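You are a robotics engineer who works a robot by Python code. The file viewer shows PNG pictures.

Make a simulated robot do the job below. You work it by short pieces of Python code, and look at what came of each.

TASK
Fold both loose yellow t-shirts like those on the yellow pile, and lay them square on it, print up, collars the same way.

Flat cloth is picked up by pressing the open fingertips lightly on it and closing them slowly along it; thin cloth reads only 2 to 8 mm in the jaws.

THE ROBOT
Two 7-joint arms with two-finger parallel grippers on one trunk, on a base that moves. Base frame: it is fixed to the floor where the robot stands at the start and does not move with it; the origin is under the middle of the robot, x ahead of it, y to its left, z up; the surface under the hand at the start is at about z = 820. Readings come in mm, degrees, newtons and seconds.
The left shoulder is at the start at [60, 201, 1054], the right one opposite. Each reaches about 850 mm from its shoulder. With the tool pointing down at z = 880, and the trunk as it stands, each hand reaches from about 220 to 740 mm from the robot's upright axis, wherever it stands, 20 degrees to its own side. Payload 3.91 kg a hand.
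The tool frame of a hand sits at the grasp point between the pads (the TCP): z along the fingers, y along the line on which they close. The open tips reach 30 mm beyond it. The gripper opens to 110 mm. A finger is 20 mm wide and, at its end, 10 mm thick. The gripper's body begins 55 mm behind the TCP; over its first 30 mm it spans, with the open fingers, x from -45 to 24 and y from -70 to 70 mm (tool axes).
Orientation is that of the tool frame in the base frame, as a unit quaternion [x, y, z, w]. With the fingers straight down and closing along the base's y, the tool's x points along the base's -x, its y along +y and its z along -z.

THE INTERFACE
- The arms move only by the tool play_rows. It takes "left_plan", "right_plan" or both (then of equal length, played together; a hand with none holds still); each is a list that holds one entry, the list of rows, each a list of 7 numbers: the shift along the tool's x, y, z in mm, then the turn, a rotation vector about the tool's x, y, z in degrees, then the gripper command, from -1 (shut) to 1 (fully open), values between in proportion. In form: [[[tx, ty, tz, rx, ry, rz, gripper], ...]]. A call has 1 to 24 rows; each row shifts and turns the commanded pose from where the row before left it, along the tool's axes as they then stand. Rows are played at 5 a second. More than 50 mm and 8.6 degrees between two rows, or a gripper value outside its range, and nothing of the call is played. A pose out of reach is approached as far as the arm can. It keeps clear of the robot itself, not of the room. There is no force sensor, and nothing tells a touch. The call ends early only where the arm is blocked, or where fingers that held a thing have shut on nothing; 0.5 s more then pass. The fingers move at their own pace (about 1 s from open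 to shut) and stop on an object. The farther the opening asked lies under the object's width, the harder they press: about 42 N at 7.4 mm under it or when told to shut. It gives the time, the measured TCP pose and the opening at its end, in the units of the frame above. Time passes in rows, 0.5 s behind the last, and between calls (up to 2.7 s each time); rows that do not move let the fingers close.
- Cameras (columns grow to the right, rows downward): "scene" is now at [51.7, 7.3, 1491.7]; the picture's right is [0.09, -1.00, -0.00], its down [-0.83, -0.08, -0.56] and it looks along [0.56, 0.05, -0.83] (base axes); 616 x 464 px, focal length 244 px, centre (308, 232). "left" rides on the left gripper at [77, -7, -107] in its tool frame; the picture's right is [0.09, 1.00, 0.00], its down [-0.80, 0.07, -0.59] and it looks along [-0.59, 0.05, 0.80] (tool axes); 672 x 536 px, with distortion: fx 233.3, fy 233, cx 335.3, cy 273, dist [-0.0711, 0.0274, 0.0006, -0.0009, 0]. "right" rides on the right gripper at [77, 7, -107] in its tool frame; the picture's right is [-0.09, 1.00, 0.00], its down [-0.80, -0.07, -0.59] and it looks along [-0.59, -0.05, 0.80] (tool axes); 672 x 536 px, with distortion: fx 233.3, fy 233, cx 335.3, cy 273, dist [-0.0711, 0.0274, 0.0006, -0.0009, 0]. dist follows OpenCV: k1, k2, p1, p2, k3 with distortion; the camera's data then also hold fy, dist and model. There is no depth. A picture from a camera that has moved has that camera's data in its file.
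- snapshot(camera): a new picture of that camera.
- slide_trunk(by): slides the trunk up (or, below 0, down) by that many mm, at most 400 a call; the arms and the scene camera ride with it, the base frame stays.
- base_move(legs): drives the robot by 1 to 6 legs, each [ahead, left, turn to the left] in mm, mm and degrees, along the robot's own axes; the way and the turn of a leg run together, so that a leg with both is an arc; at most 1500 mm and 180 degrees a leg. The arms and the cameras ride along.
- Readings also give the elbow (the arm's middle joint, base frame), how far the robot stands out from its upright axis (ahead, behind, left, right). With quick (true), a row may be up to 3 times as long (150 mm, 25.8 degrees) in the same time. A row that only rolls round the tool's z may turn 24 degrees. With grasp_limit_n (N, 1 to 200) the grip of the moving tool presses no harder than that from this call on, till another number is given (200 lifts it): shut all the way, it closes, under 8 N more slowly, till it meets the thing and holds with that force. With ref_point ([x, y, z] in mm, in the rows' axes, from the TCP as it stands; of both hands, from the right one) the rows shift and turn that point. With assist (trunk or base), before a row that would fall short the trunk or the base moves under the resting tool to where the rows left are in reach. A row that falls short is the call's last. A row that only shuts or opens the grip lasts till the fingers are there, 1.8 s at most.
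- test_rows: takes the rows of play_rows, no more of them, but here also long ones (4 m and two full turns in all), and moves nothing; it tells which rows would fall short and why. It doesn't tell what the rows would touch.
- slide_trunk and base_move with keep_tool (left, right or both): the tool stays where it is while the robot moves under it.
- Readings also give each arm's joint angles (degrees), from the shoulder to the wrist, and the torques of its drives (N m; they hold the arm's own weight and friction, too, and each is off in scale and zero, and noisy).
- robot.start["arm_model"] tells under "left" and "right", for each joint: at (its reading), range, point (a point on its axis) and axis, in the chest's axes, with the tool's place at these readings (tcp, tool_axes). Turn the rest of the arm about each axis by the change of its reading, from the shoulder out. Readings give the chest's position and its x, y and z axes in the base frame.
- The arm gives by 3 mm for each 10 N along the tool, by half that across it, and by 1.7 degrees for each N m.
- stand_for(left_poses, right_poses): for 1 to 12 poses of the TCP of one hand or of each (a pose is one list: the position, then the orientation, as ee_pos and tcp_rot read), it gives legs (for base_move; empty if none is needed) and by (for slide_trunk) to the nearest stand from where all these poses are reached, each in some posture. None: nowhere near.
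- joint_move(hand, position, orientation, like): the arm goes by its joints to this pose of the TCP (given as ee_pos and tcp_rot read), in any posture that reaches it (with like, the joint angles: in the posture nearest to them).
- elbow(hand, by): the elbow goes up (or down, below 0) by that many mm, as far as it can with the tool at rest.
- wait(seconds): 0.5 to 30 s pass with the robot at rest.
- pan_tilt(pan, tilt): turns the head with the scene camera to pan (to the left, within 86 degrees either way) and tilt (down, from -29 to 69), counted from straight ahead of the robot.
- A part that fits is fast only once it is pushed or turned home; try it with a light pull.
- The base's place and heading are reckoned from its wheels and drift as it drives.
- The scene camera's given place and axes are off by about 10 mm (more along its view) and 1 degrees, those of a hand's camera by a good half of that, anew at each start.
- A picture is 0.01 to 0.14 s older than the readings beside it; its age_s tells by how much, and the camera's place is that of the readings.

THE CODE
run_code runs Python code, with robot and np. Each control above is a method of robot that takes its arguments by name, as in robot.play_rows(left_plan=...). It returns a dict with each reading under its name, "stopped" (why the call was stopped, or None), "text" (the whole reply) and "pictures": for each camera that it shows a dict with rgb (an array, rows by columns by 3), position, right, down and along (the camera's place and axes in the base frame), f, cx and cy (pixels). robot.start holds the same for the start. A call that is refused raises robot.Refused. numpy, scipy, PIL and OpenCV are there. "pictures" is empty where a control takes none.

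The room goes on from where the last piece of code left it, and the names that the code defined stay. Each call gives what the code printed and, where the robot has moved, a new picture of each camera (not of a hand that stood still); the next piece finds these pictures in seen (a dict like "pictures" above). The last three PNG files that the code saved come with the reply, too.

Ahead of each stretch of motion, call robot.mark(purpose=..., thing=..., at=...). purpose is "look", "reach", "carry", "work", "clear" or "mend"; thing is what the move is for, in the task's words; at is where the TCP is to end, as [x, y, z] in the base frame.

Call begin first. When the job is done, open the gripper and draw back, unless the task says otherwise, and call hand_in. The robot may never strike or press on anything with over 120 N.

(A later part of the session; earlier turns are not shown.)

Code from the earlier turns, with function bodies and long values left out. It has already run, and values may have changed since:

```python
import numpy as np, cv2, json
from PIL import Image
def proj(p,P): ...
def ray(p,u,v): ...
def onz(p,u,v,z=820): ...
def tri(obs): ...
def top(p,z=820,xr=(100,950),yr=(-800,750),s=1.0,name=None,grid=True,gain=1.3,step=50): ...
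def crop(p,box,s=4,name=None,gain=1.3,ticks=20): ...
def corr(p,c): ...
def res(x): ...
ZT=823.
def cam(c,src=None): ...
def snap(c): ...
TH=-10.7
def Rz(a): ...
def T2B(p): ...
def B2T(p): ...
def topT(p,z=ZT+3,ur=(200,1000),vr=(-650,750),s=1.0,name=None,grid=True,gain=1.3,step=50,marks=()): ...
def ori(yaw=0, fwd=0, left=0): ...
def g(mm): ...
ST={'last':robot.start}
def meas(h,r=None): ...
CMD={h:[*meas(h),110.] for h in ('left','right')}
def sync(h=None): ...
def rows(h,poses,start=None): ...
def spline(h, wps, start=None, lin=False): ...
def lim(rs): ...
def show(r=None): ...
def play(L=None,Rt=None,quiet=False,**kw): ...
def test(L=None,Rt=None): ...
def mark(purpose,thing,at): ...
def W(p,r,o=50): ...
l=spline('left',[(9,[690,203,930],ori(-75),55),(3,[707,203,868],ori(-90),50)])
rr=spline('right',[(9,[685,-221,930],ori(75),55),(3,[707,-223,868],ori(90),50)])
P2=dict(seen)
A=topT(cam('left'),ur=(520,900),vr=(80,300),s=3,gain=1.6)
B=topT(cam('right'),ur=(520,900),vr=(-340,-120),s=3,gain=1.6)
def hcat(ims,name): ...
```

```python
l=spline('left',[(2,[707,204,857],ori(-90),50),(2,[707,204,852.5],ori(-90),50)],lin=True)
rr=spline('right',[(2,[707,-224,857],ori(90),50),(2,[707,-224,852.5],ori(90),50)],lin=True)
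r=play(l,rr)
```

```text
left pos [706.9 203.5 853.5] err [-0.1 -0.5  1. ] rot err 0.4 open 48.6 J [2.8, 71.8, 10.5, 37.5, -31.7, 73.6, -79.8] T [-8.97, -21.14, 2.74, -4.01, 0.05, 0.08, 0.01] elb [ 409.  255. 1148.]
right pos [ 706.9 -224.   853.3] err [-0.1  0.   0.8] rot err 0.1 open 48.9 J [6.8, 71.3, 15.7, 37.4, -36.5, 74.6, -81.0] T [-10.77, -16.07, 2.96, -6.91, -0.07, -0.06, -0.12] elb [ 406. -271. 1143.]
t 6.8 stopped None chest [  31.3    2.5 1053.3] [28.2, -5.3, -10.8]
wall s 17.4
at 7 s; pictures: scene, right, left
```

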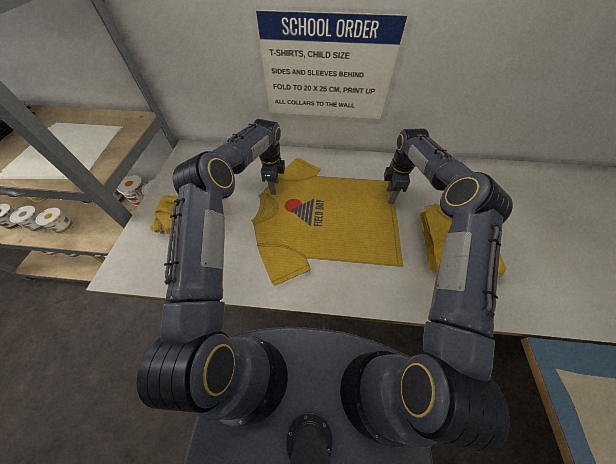

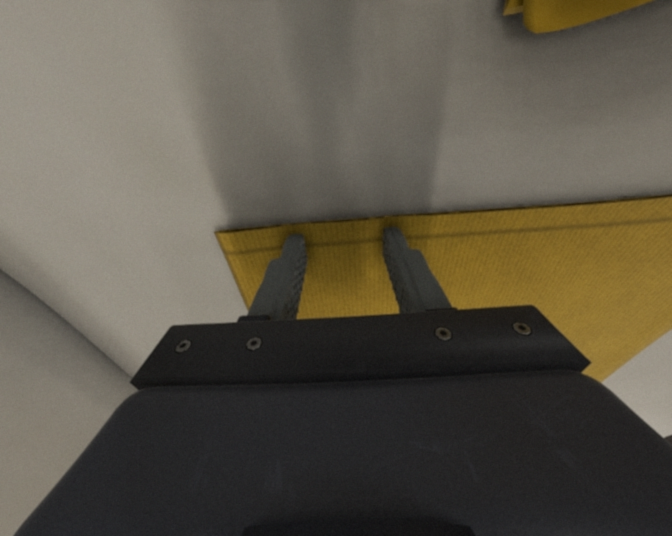

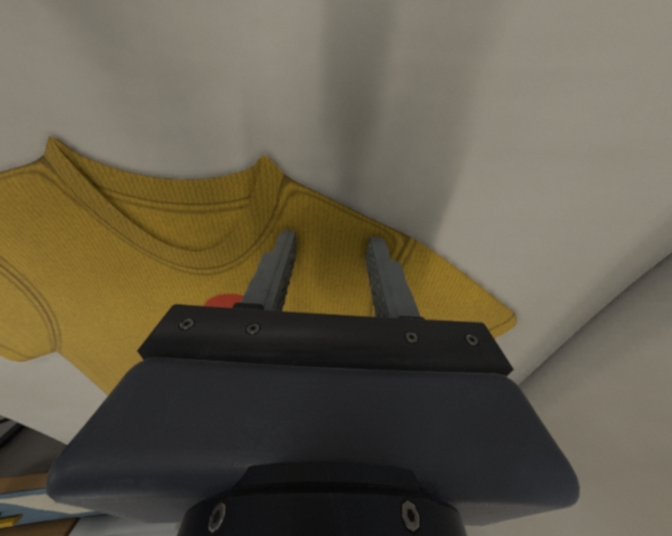

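```python
l=spline('left',[(2,[707,204,849],ori(-90),50)],lin=True)
rr=spline('right',[(2,[707,-224,849],ori(90),50)],lin=True)
r=play(l,rr)
```

```text
left pos [706.5 203.7 852.6] err [-0.5 -0.3  3.6] rot err 0.3 open 49.5 J [2.8, 71.8, 10.4, 37.6, -31.7, 73.3, -79.7] T [-7.44, -18.19, 2.21, -3.34, -0.02, 0.23, 0.01] elb [ 409.  255. 1147.]
right pos [ 707.  -224.   852.4] err [-0.  -0.   3.4] rot err 0.2 open 48.9 J [6.8, 71.5, 15.7, 37.1, -36.5, 74.6, -81.1] T [-9.07, -13.78, 2.13, -6.17, -0.14, -0.18, -0.13] elb [ 406. -271. 1141.]
t 7.3 stopped None chest [  30.7    2.5 1053.5] [28.2, -5.3, -10.8]
wall s 12.8
at 7 s; pictures: scene
```

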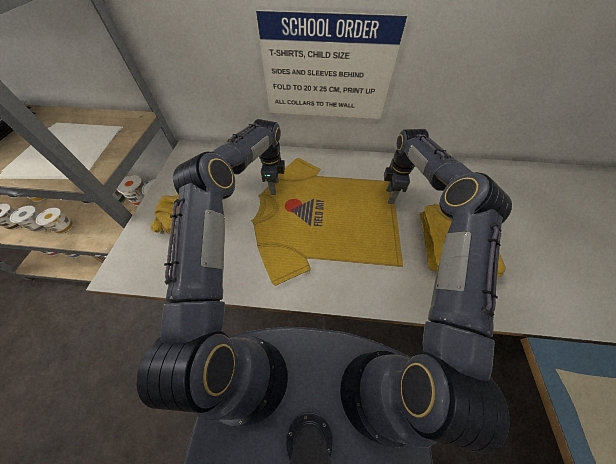

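```python
def close_rows(h,steps=(43,36,29,22,15,8,0,0,0)):
    return [(CMD[h][0],CMD[h][1],o) for o in steps]
r=play(close_rows('left'),close_rows('right'))
def hands(name='h.png',box=(170,120,500,340),s=2,src=None):
    src=src or {c:robot.snapshot(camera=c)['pictures'][c] for c in ('left','right')}
    hcat([crop(src['left'],box,s,gain=1.6),crop(src['right'],box,s,gain=1.6)],name)
hands()
```

```text
left pos [706.6 203.9 852.6] err [-0.4 -0.1  3.6] rot err 0.5 open 3.6 J [3.1, 71.7, 10.7, 37.7, -31.4, 73.2, -79.9] T [-6.68, -18.68, 1.63, -3.1, -0.25, 0.36, 0.02] elb [ 408.  257. 1147.]
right pos [ 707.2 -224.   852.5] err [0.2 0.  3.5] rot err 0.2 open 3.3 J [6.8, 71.5, 15.7, 37.1, -36.4, 74.5, -81.1] T [-8.47, -13.92, 2.07, -5.22, -0.23, -0.07, -0.11] elb [ 406. -271. 1141.]
t 11.6 stopped None chest [  30.7    2.4 1053.3] [28.3, -5.3, -10.8]
wall s 111.5
at 12 s; pictures: scene, right, left, h.png
```

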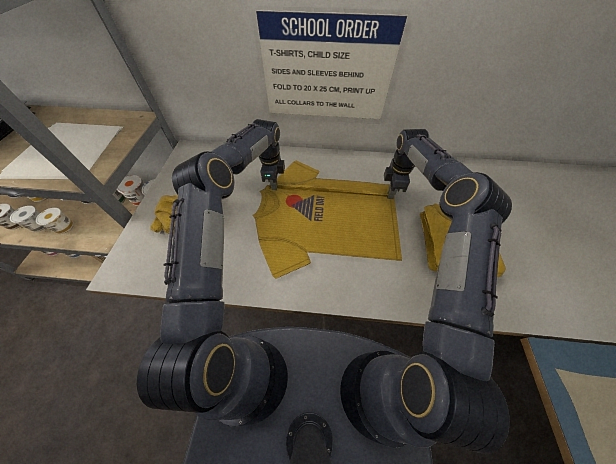

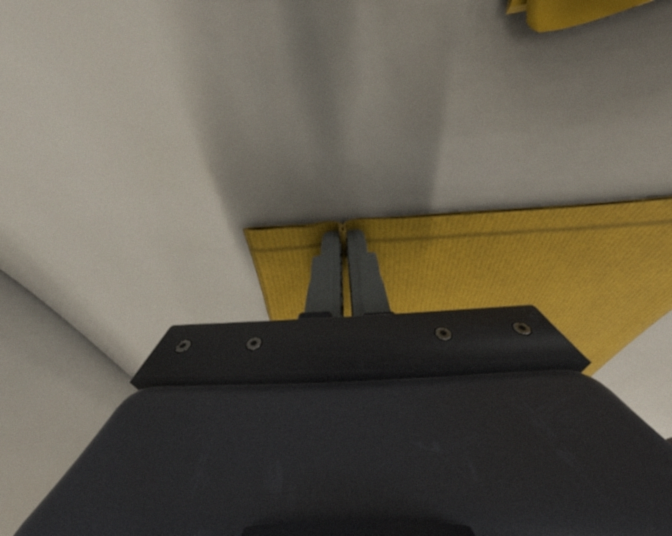

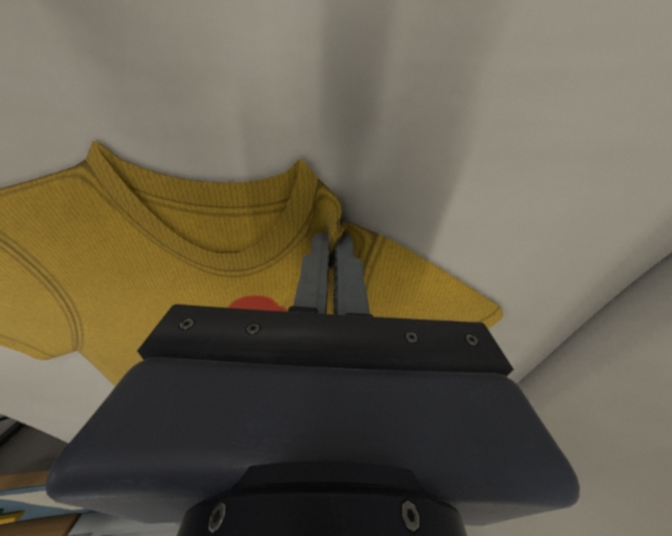

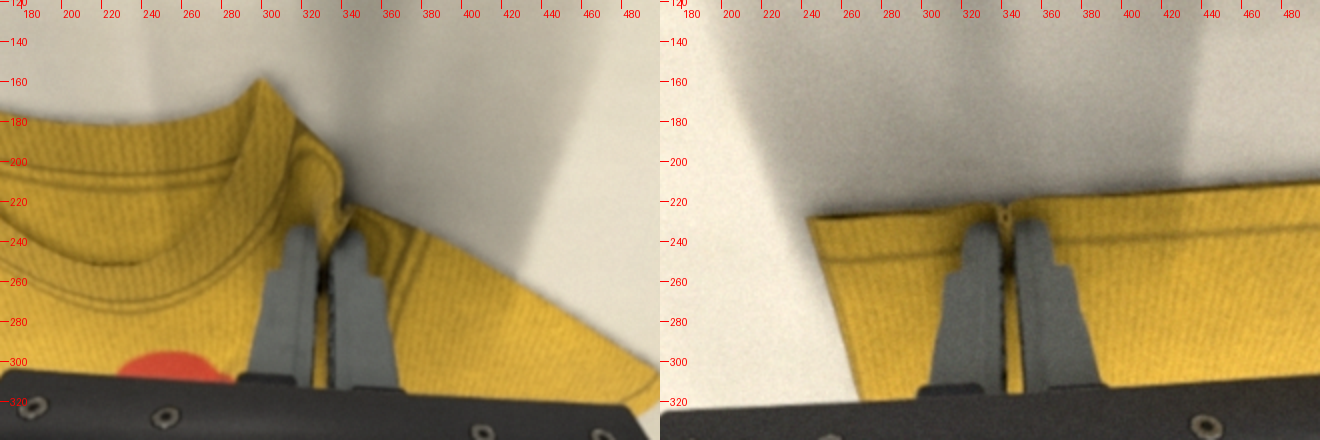

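```python
mark('work','flat yellow t-shirt: turn over and fold first side',[705,204,1030])
l=spline('left',[(2,[706,204,875],ori(-90),0),(5,[705,204,1030],ori(-90,20),0)])
rr=spline('right',[(2,[706,-224,875],ori(90),0),(5,[705,-224,1030],ori(90,20),0)])
print(lim(rows('left',l)),test(l,rr))
r=play(l,rr)
hands()
```

```text
[41.4  4. ] every row is in reach
left pos [ 704.   203.4 1031. ] err [-1.  -0.6  1. ] rot err 0.2 open 3.6 J [-1.2, 46.4, 11.0, 57.4, -33.7, 61.8, -73.9] T [-7.34, -19.54, 3.37, -4.83, -0.35, -0.56, 0.08] elb [ 332.  279. 1273.]
right pos [ 704.4 -224.3 1030.7] err [-0.6 -0.3  0.7] rot err 0.2 open 3.3 J [5.4, 46.3, 18.9, 57.1, -38.9, 63.6, -74.5] T [-8.49, -14.53, 4.33, -8.92, -0.38, -0.28, -0.16] elb [ 331. -300. 1264.]
t 13.7 stopped None chest [  30.8    2.6 1052.3] [28.2, -5.3, -10.8]
wall s 52.7
at 14 s; pictures: scene, right, left, h.png
```

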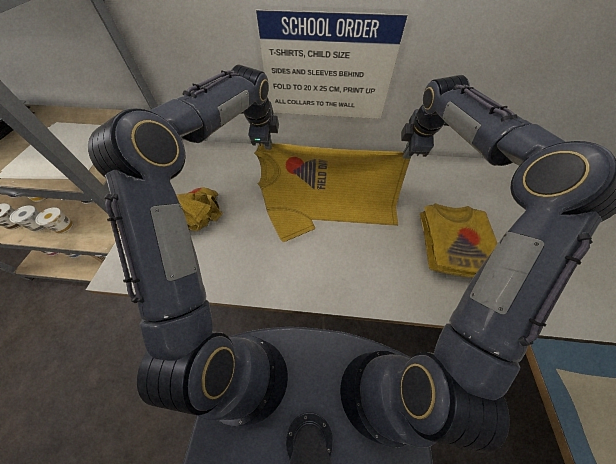

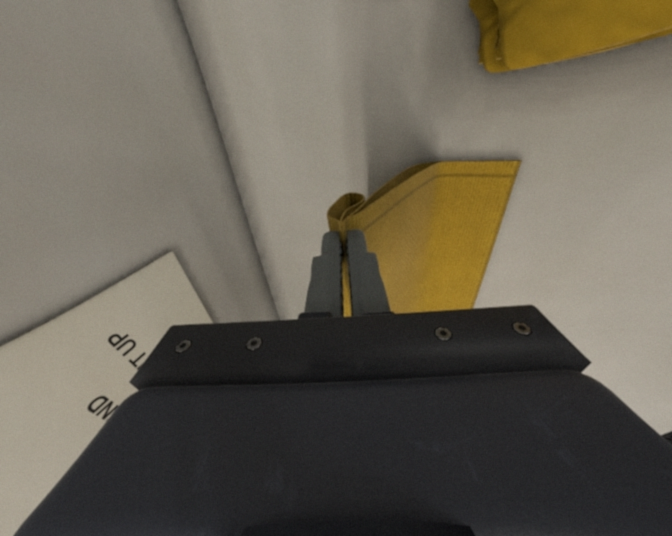

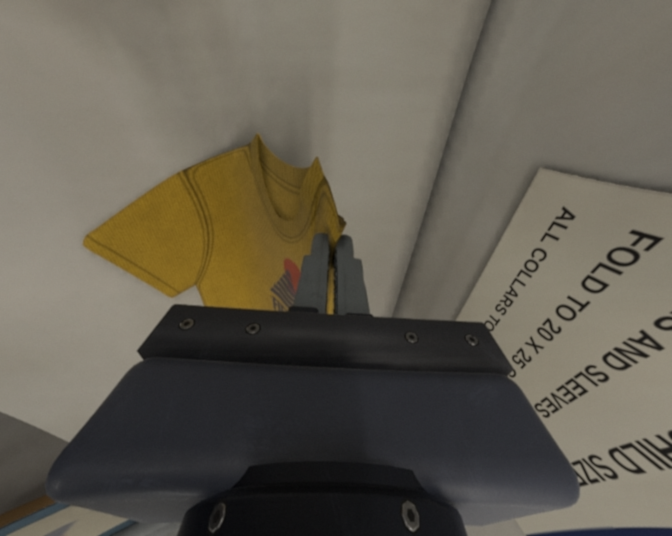

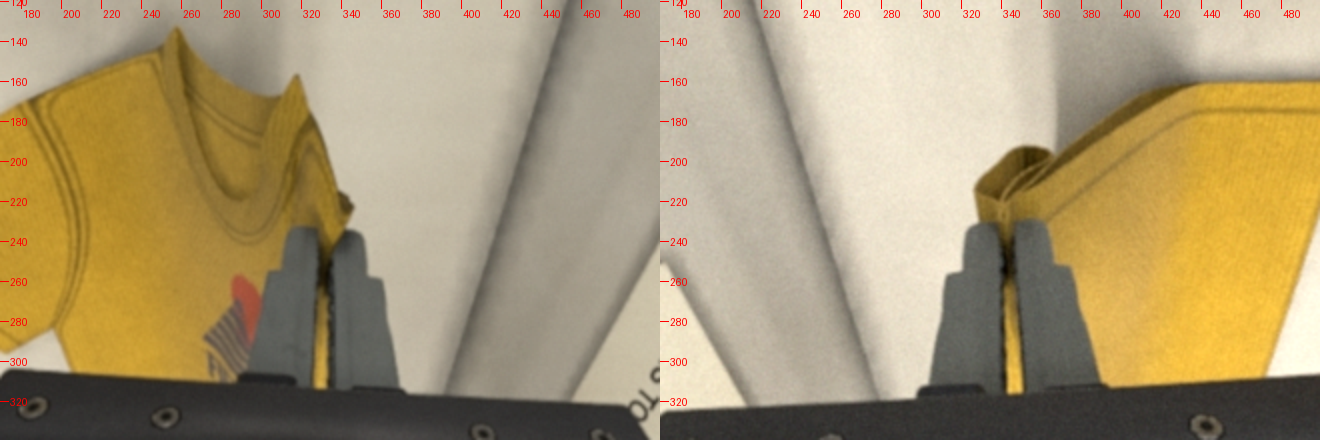

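```python
def tip(p,q): return np.asarray(p,float)-30*q.apply([0,0,1])   # TCP for a fingertip position
def TW(n,p,q,o=0): return (n,tip(p,q),q,o)
mark('work','flat yellow t-shirt: turn over and fold first side',tip([805,204,1200],ori(-90,45)))
l=spline('left',[TW(4,[750,204,1130],ori(-90,36)),TW(4,[805,204,1200],ori(-90,45))])
rr=spline('right',[TW(4,[750,-224,1130],ori(90,36)),TW(4,[805,-224,1200],ori(90,45))])
print(lim(rows('left',l)),test(l,rr))
r=play(l,rr)
```

```text
[37.2  4. ] every row is in reach
left pos [ 782.9  203.6 1222.1] err [-0.9 -0.4  0.9] rot err 0.2 open 3.6 J [-8.2, 49.1, 12.2, 27.4, -36.5, 63.2, -81.4] T [-7.78, -19.29, 2.27, -4.82, -0.28, -0.97, 0.02] elb [ 340.  246. 1273.]
right pos [ 783.2 -224.4 1222.2] err [-0.6 -0.4  1. ] rot err 0.1 open 3.3 J [-3.5, 48.4, 20.1, 27.5, -41.6, 63.8, -82.7] T [-8.85, -14.33, 2.59, -8.7, -0.35, -0.59, -0.19] elb [ 340. -260. 1269.]
t 16.1 stopped None chest [  31.     2.5 1052.4] [28.2, -5.3, -10.8]
wall s 57.5
at 16 s; pictures: scene, right, left
```

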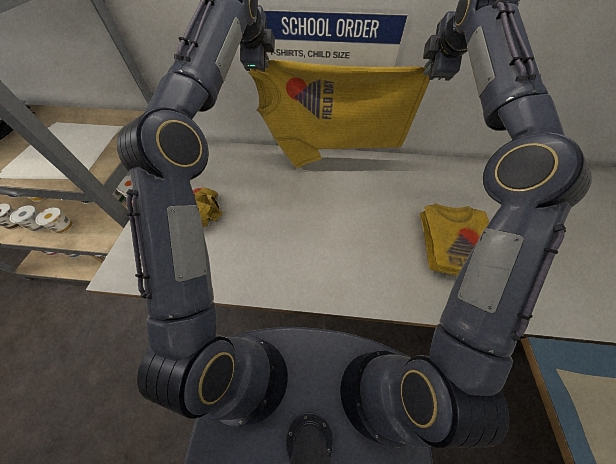

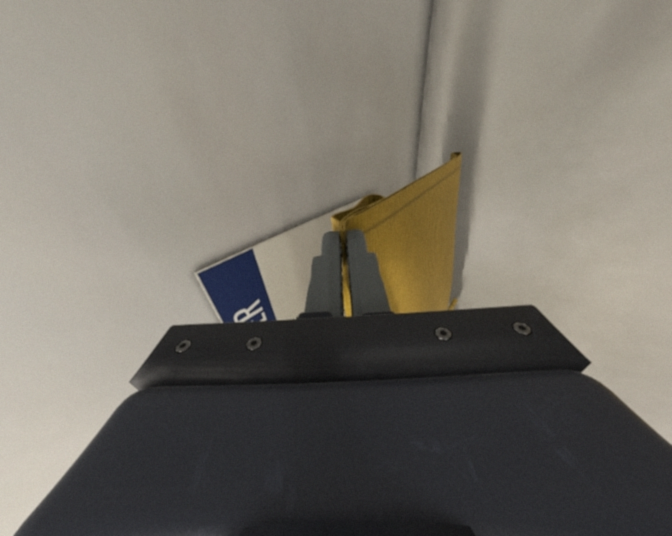

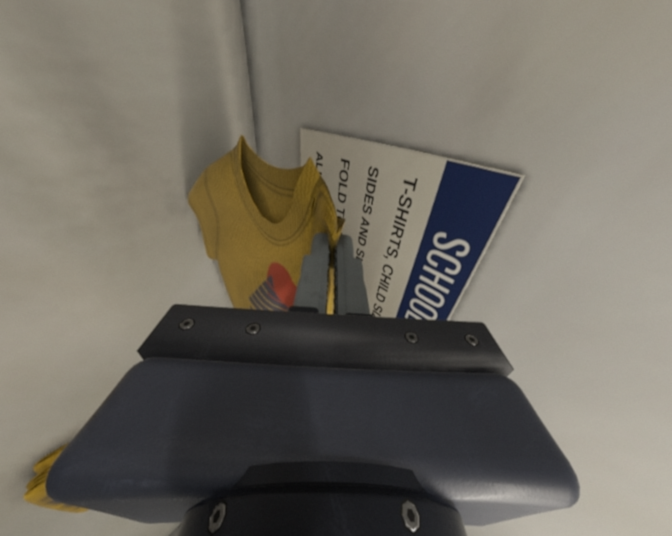

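```python
mark('work','flat yellow t-shirt: turn over and fold first side',tip([410,204,836],ori(-90,30)))
def lay(h,v,y):
    return spline(h,[TW(3,[735,v,1150],ori(y,43)),TW(6,[570,v,985],ori(y,36)),TW(5,[445,v,862],ori(y,31)),TW(3,[410,v,836],ori(y,30))])
l=lay('left',204,-90);rr=lay('right',-224,90)
print(lim(rows('left',l)),test(l,rr))
r=play(l,rr)
topT(cam('scene'),name='a.png',s=1.2)
```

```text
[40.6  1.2] every row is in reach
left pos [394.6 204.5 862.2] err [-0.4  0.5  0.2] rot err 0.2 open 3.6 J [4.5, 28.6, 3.3, 143.8, -142.9, 30.0, 44.0] T [-3.16, -9.02, 1.97, -0.47, -0.34, 0.48, 0.01] elb [ 249.  318. 1328.]
right pos [ 394.4 -223.8  862.8] err [-0.6  0.2  0.8] rot err 0.2 open 3.3 J [17.5, 26.4, 10.4, 143.7, -143.6, 28.9, 37.1] T [-4.02, -7.71, 2.21, -1.98, -0.38, 0.14, -0.13] elb [ 232. -345. 1323.]
t 20.6 stopped None chest [  29.4    2.5 1053.6] [28.2, -5.3, -10.8]
wall s 96.7
at 21 s; pictures: scene, right, left, a.png
```

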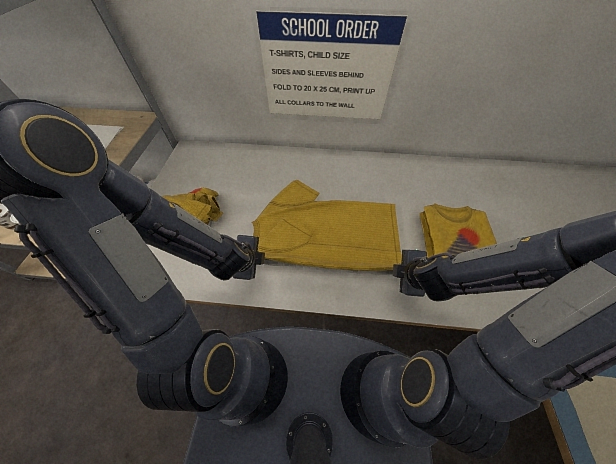

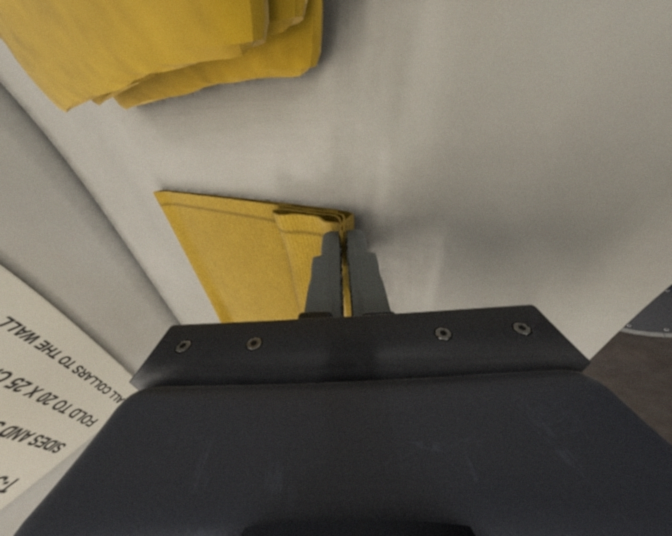

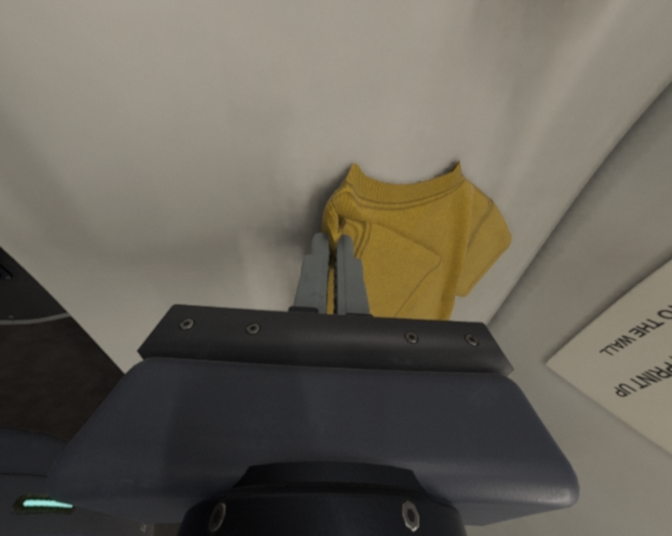

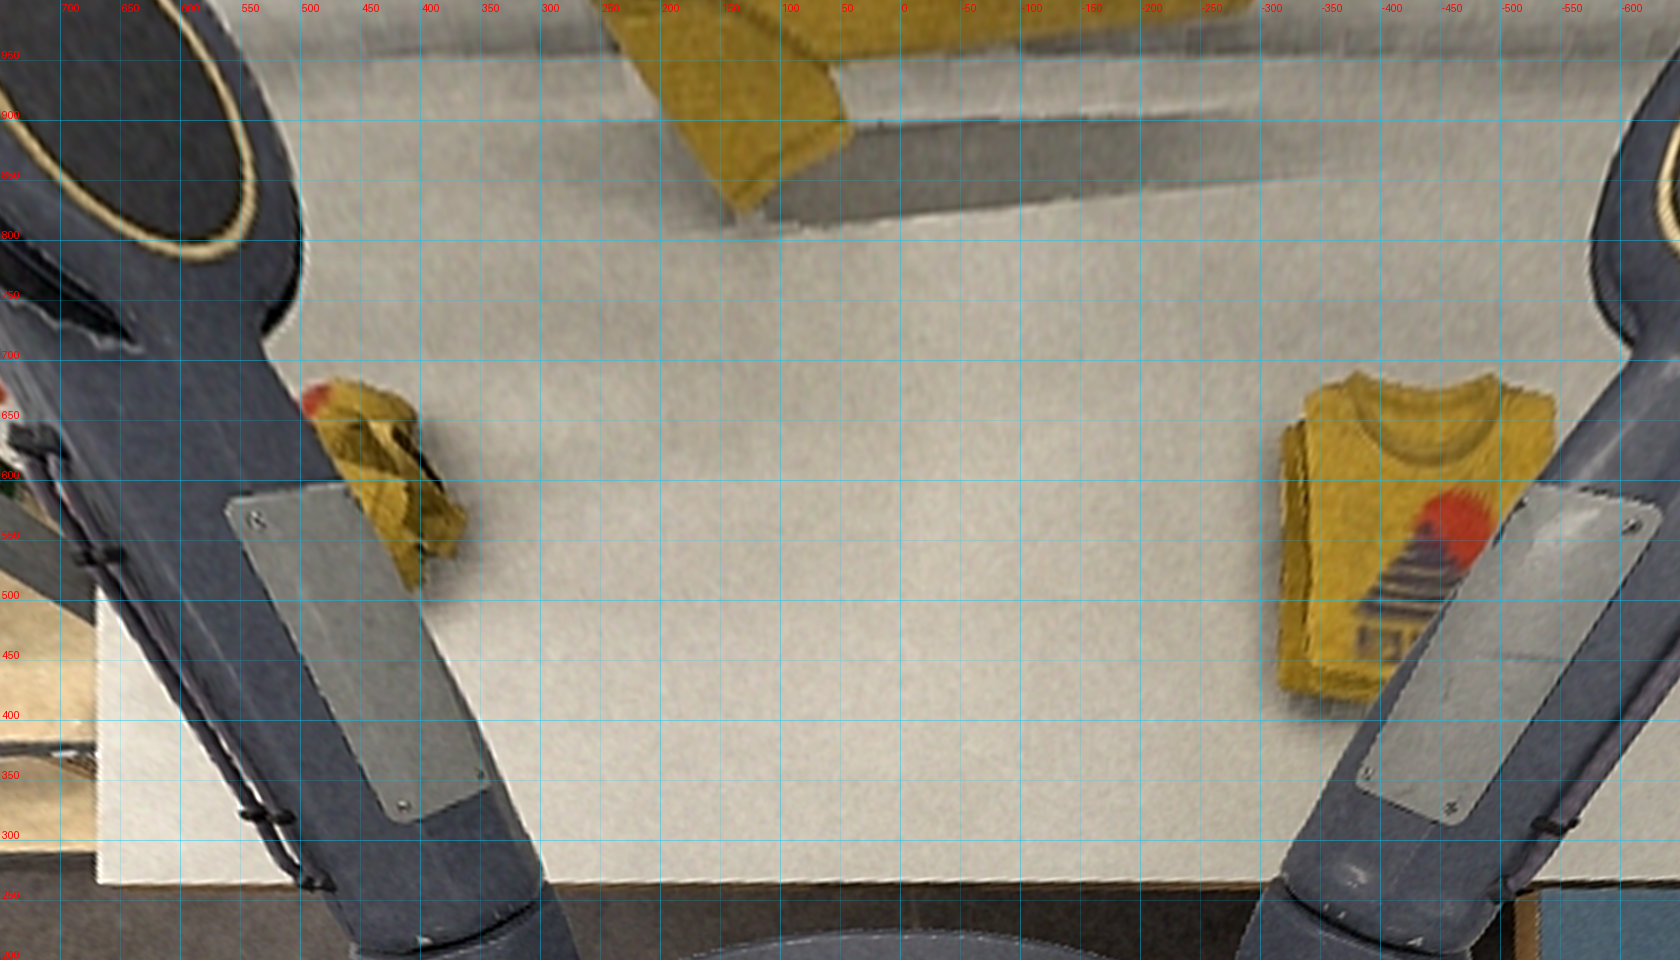

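```python
topT(cam('scene'),name='a.png',ur=(300,850),vr=(-350,350),s=2.2)
A=topT(cam('left'),ur=(350,800),vr=(40,300),s=2.5,gain=1.6);B=topT(cam('right'),ur=(350,800),vr=(-340,-120),s=2.5,gain=1.6);hcat([A,B],'b.png')
```

```text
at 21 s; pictures: a.png, b.png
```

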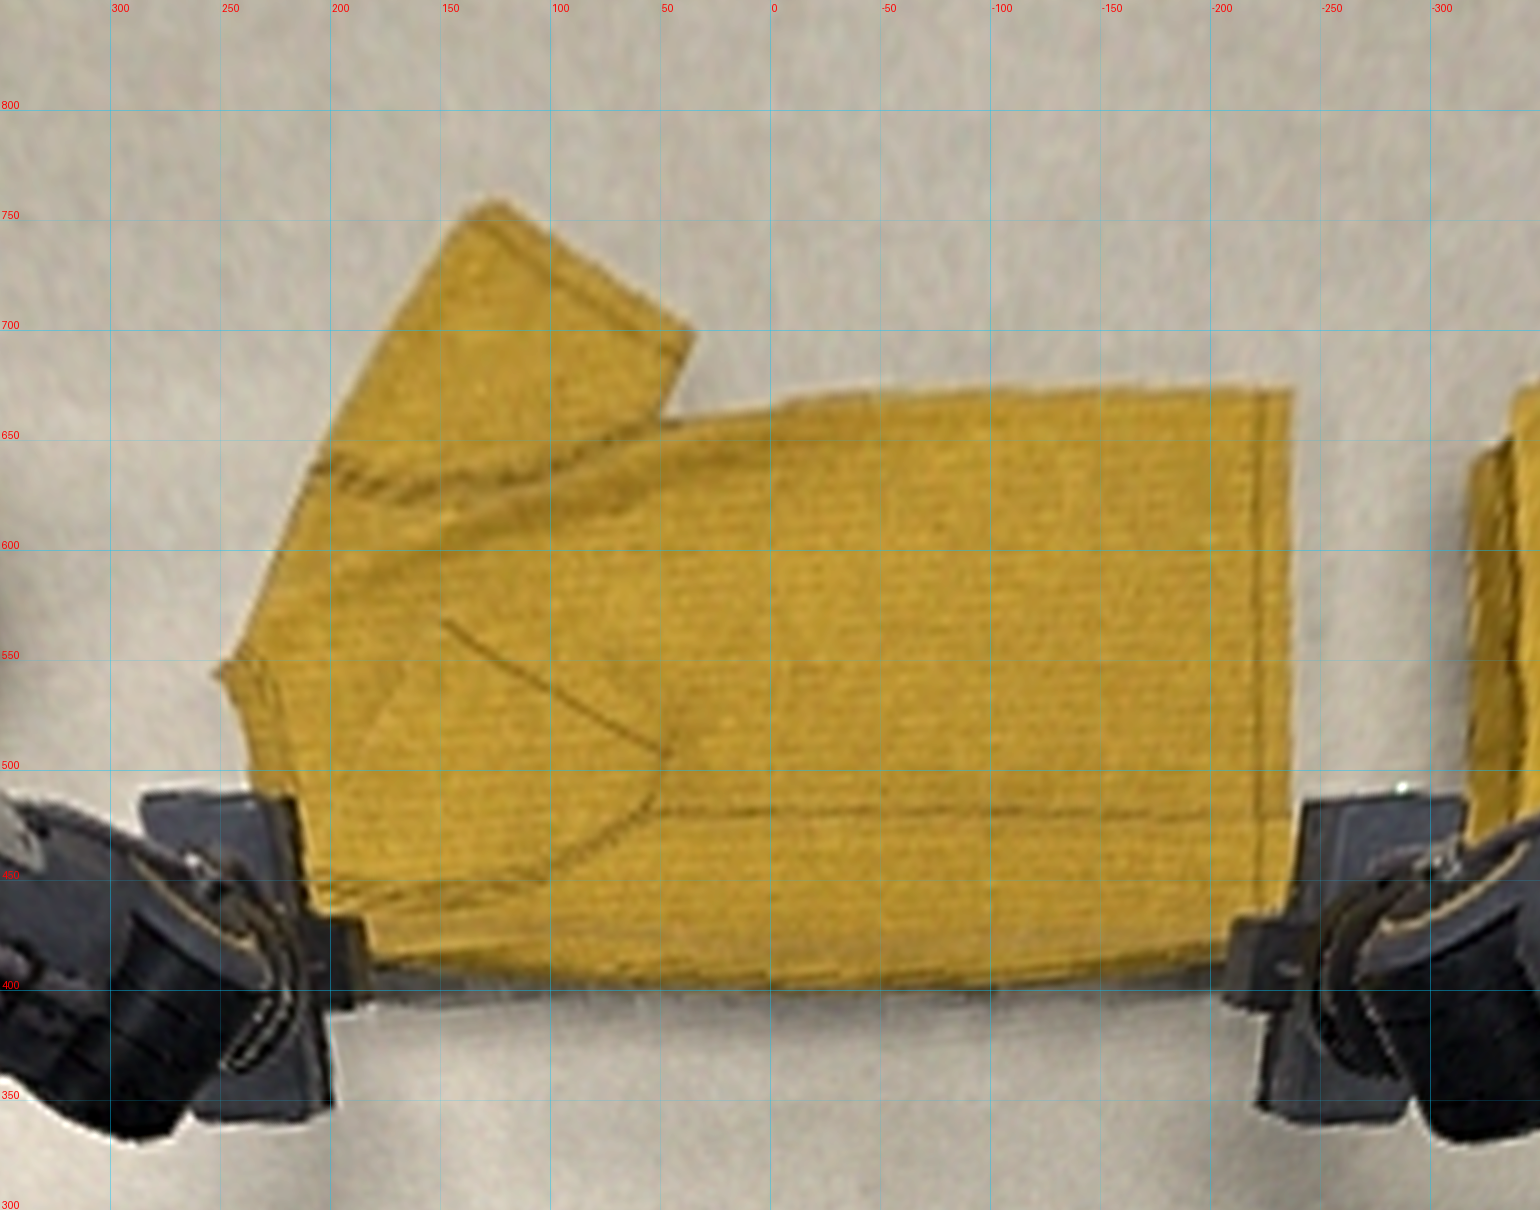

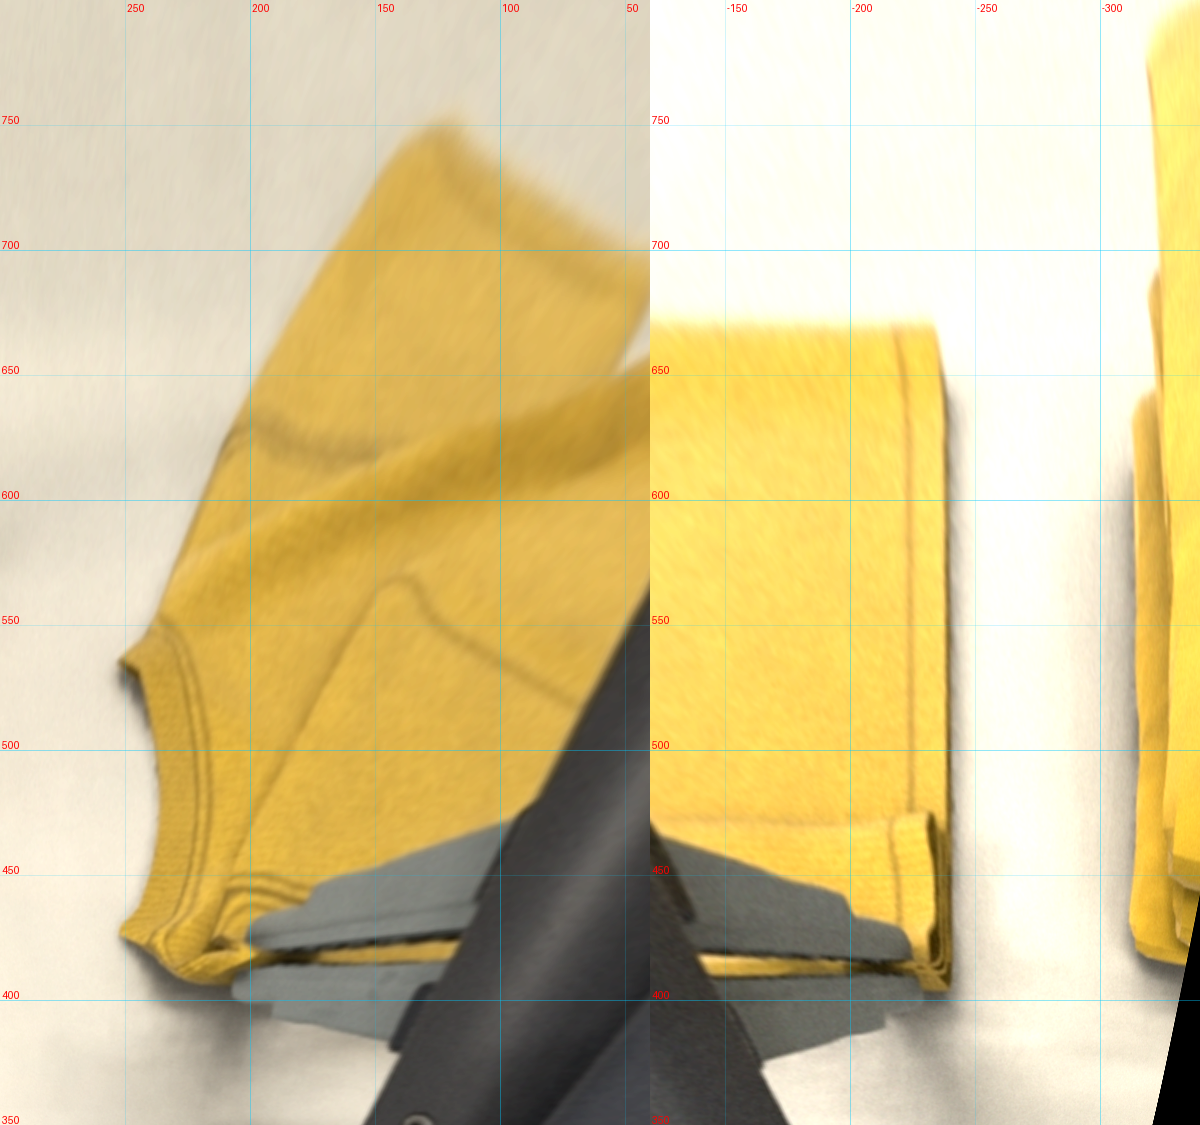

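```python
def basepose():
    b=ST['last']['robot x, y, heading']; p=B2T([b[0],b[1],0]); return p[0],p[1],b[2]-TH
def hyp(pl,b):
    u0,v0,h0=basepose(); D=Rz(h0-b[2])
    return [(D.apply(np.asarray(p)-[b[0],b[1],0])+[u0,v0,0],D*q,o) for p,q,o in pl]
def testb(l,r,b): return test(hyp(l,b) if l else None,hyp(r,b) if r else None)
print(basepose())
l2=[W([520,180,980],ori(-90)),W([737,125,852],ori(-90)),W([590,125,1000],ori(-90,20)),W([455,125,862],ori(-90,20))]
r2=[W([520,-224,980],ori(90)),W([650,-224,852],ori(90)),W([590,-224,920],ori(90,20)),W([540,-224,862],ori(90,20))]
for yl in (-175,0):
  yy=(-135 if yl else -45)
  l3=[W([560,0,960],ori(yy)),W([560,-215,900],ori(yl)),W([560,-215,855],ori(yl)),W([560,0,1070],ori(yl)),W([560,215,865],ori(yl,0,-15))]
  r3=[W([430,-280,960],ori(45)),W([420,-215,900],ori(0,12)),W([420,-215,855],ori(0,12)),W([420,0,1070],ori(0,12)),W([420,215,865],ori(0,12,-15))]
  for b in [(29,0,0),(29,0,-12),(29,-60,-12),(29,60,-20)]:
    print(yl,b,testb(l2+l3,r2+r3,b)[:600]);print()
```

```text
(np.float64(28.693713924073503), np.float64(0.027950732192116908), -0.10000000000000142)
-175 (29, 0, 0) every row is in reach

-175 (29, 0, -12) every row is in reach

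-175 (29, -60, -12) every row is in reach

-175 (29, 60, -20) every row is in reach

0 (29, 0, 0) every row is in reach

0 (29, 0, -12) every row is in reach

0 (29, -60, -12) every row is in reach

0 (29, 60, -20) every row is in reach
at 21 s; pictures: scene
```

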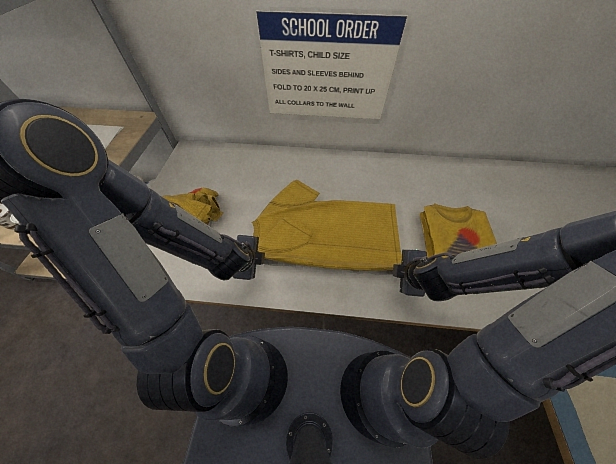

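```python
for u in (737,745,755,770):
    print(u,test([W([520,180,980],ori(-90)),W([u,125,852],ori(-90))],None)[:200])
print(test([W([500,100,950],ori(-90)),W([500,10,950],ori(-90))],[W([500,-100,950],ori(90)),W([500,-10,950],ori(90))]))
```

```text
737 every row is in reach
745 left hand would fall short: row 2 (row 2: joint 4 at its end (1 is at the shoulder); short by 12.0 mm and 0.0 degrees; no clear posture reaches the last pose from here; it does with the base 100.0 mm 
755 left hand would fall short: row 2 (row 2: joint 4 at its end (1 is at the shoulder); short by 23.0 mm and 0.0 degrees; no clear posture reaches the last pose from here; it does with the base 100.0 mm 
770 left hand would fall short: row 2 (row 2: joint 4 at its end (1 is at the shoulder); short by 40.0 mm and 0.0 degrees; no clear posture reaches the last pose from here; it does with the base 100.0 mm 
left hand would fall short: row 2 (row 2: the arm would meet the other arm; short by 24.0 mm and 0.0 degrees; another posture of the arm reaches the last pose; with assist the robot looks for a place from which the rows are in reach)
right hand would fall short: row 2 (row 2: the arm would meet the other arm; short by 24.0 mm and 0.0 degrees; another posture of the arm reaches the last pose; with assist the robot looks for a place from which the rows are in reach)
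at 21 s; pictures: scene
```

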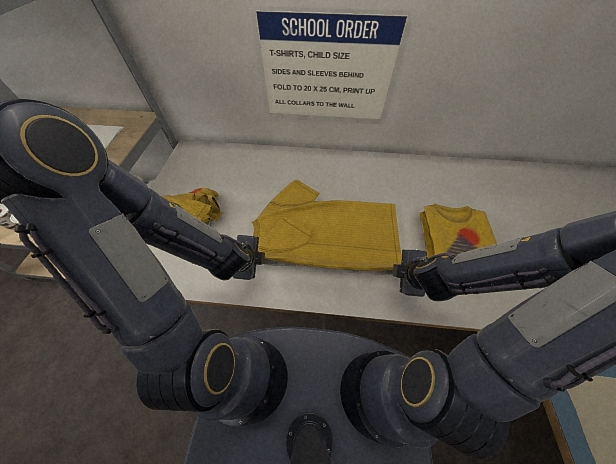

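```python
def rel(h,v,y,du):
    q=ori(y,27); p=np.array([410-du,v,835.5]); z=q.apply([0,0,1])
    return spline(h,[TW(2,p,q,0),TW(1,p,q,22),TW(2,p,q,22)],lin=True),p,q,z
l,pl,ql,zl=rel('left',204,-90,12);rr,pr,qr,zr=rel('right',-224,90,16)
mark('work','flat yellow t-shirt: lay first fold down',l[-1][0])
r=play(l,rr,quiet=True)
mark('reach','flat yellow t-shirt: far sleeve and hem corner',[722,125,853])
l=spline('left',[TW(2,pl-zl*35+[0,0,5],ori(-90,22),24),(3,[440,195,945],ori(-90,10),30),(6,[670,140,935],ori(-90),30),(2,[715,127,895],ori(-90),30)])
rr=spline('right',[TW(2,pr-zr*35+[0,0,5],ori(90,22),24),(3,[430,-224,945],ori(90,10),30),(6,[605,-224,935],ori(90),30),(2,[635,-224,895],ori(90),30)])
print(lim(rows('left',l)),lim(rows('right',rr)),test(l,rr))
r=play(l,rr)
def views(ur=(300,850),vr=(-350,350),s=2.2,lv=(20,280),rv=(-340,-100),z=ZT+2,hs=2.5,marks=(),hur=None):
    topT(snap('scene'),z=z,name='a.png',ur=ur,vr=vr,s=s,marks=marks)
    hur=hur or ur
    hcat([topT(snap('left'),z=z,ur=hur,vr=lv,s=hs,gain=1.4,marks=marks),topT(snap('right'),z=z,ur=hur,vr=rv,s=hs,gain=1.4,marks=marks)],'b.png')
views()
```

```text
[44.4  4. ] [33.1  4. ] every row is in reach
left pos [714.6 126.6 894.5] err [-0.4 -0.4 -0.5] rot err 0.4 open 29.7 J [-7.2, 74.8, 4.5, 28.5, -24.8, 80.8, -76.8] T [-9.2, -22.31, 1.43, -4.34, -0.18, 0.02, 0.05] elb [ 412.  197. 1151.]
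right pos [ 634.3 -224.1  894.9] err [-0.7 -0.1 -0.1] rot err 0.0 open 30.3 J [4.5, 52.9, 7.0, 66.0, -28.8, 64.1, -76.7] T [-9.36, -14.44, 3.1, -6.64, -0.26, -0.09, -0.06] elb [ 358. -288. 1238.]
t 25.6 stopped None chest [  31.3    2.2 1053.7] [28.3, -5.3, -10.8]
wall s 16.4
at 26 s; pictures: scene, right, left, a.png, b.png
```

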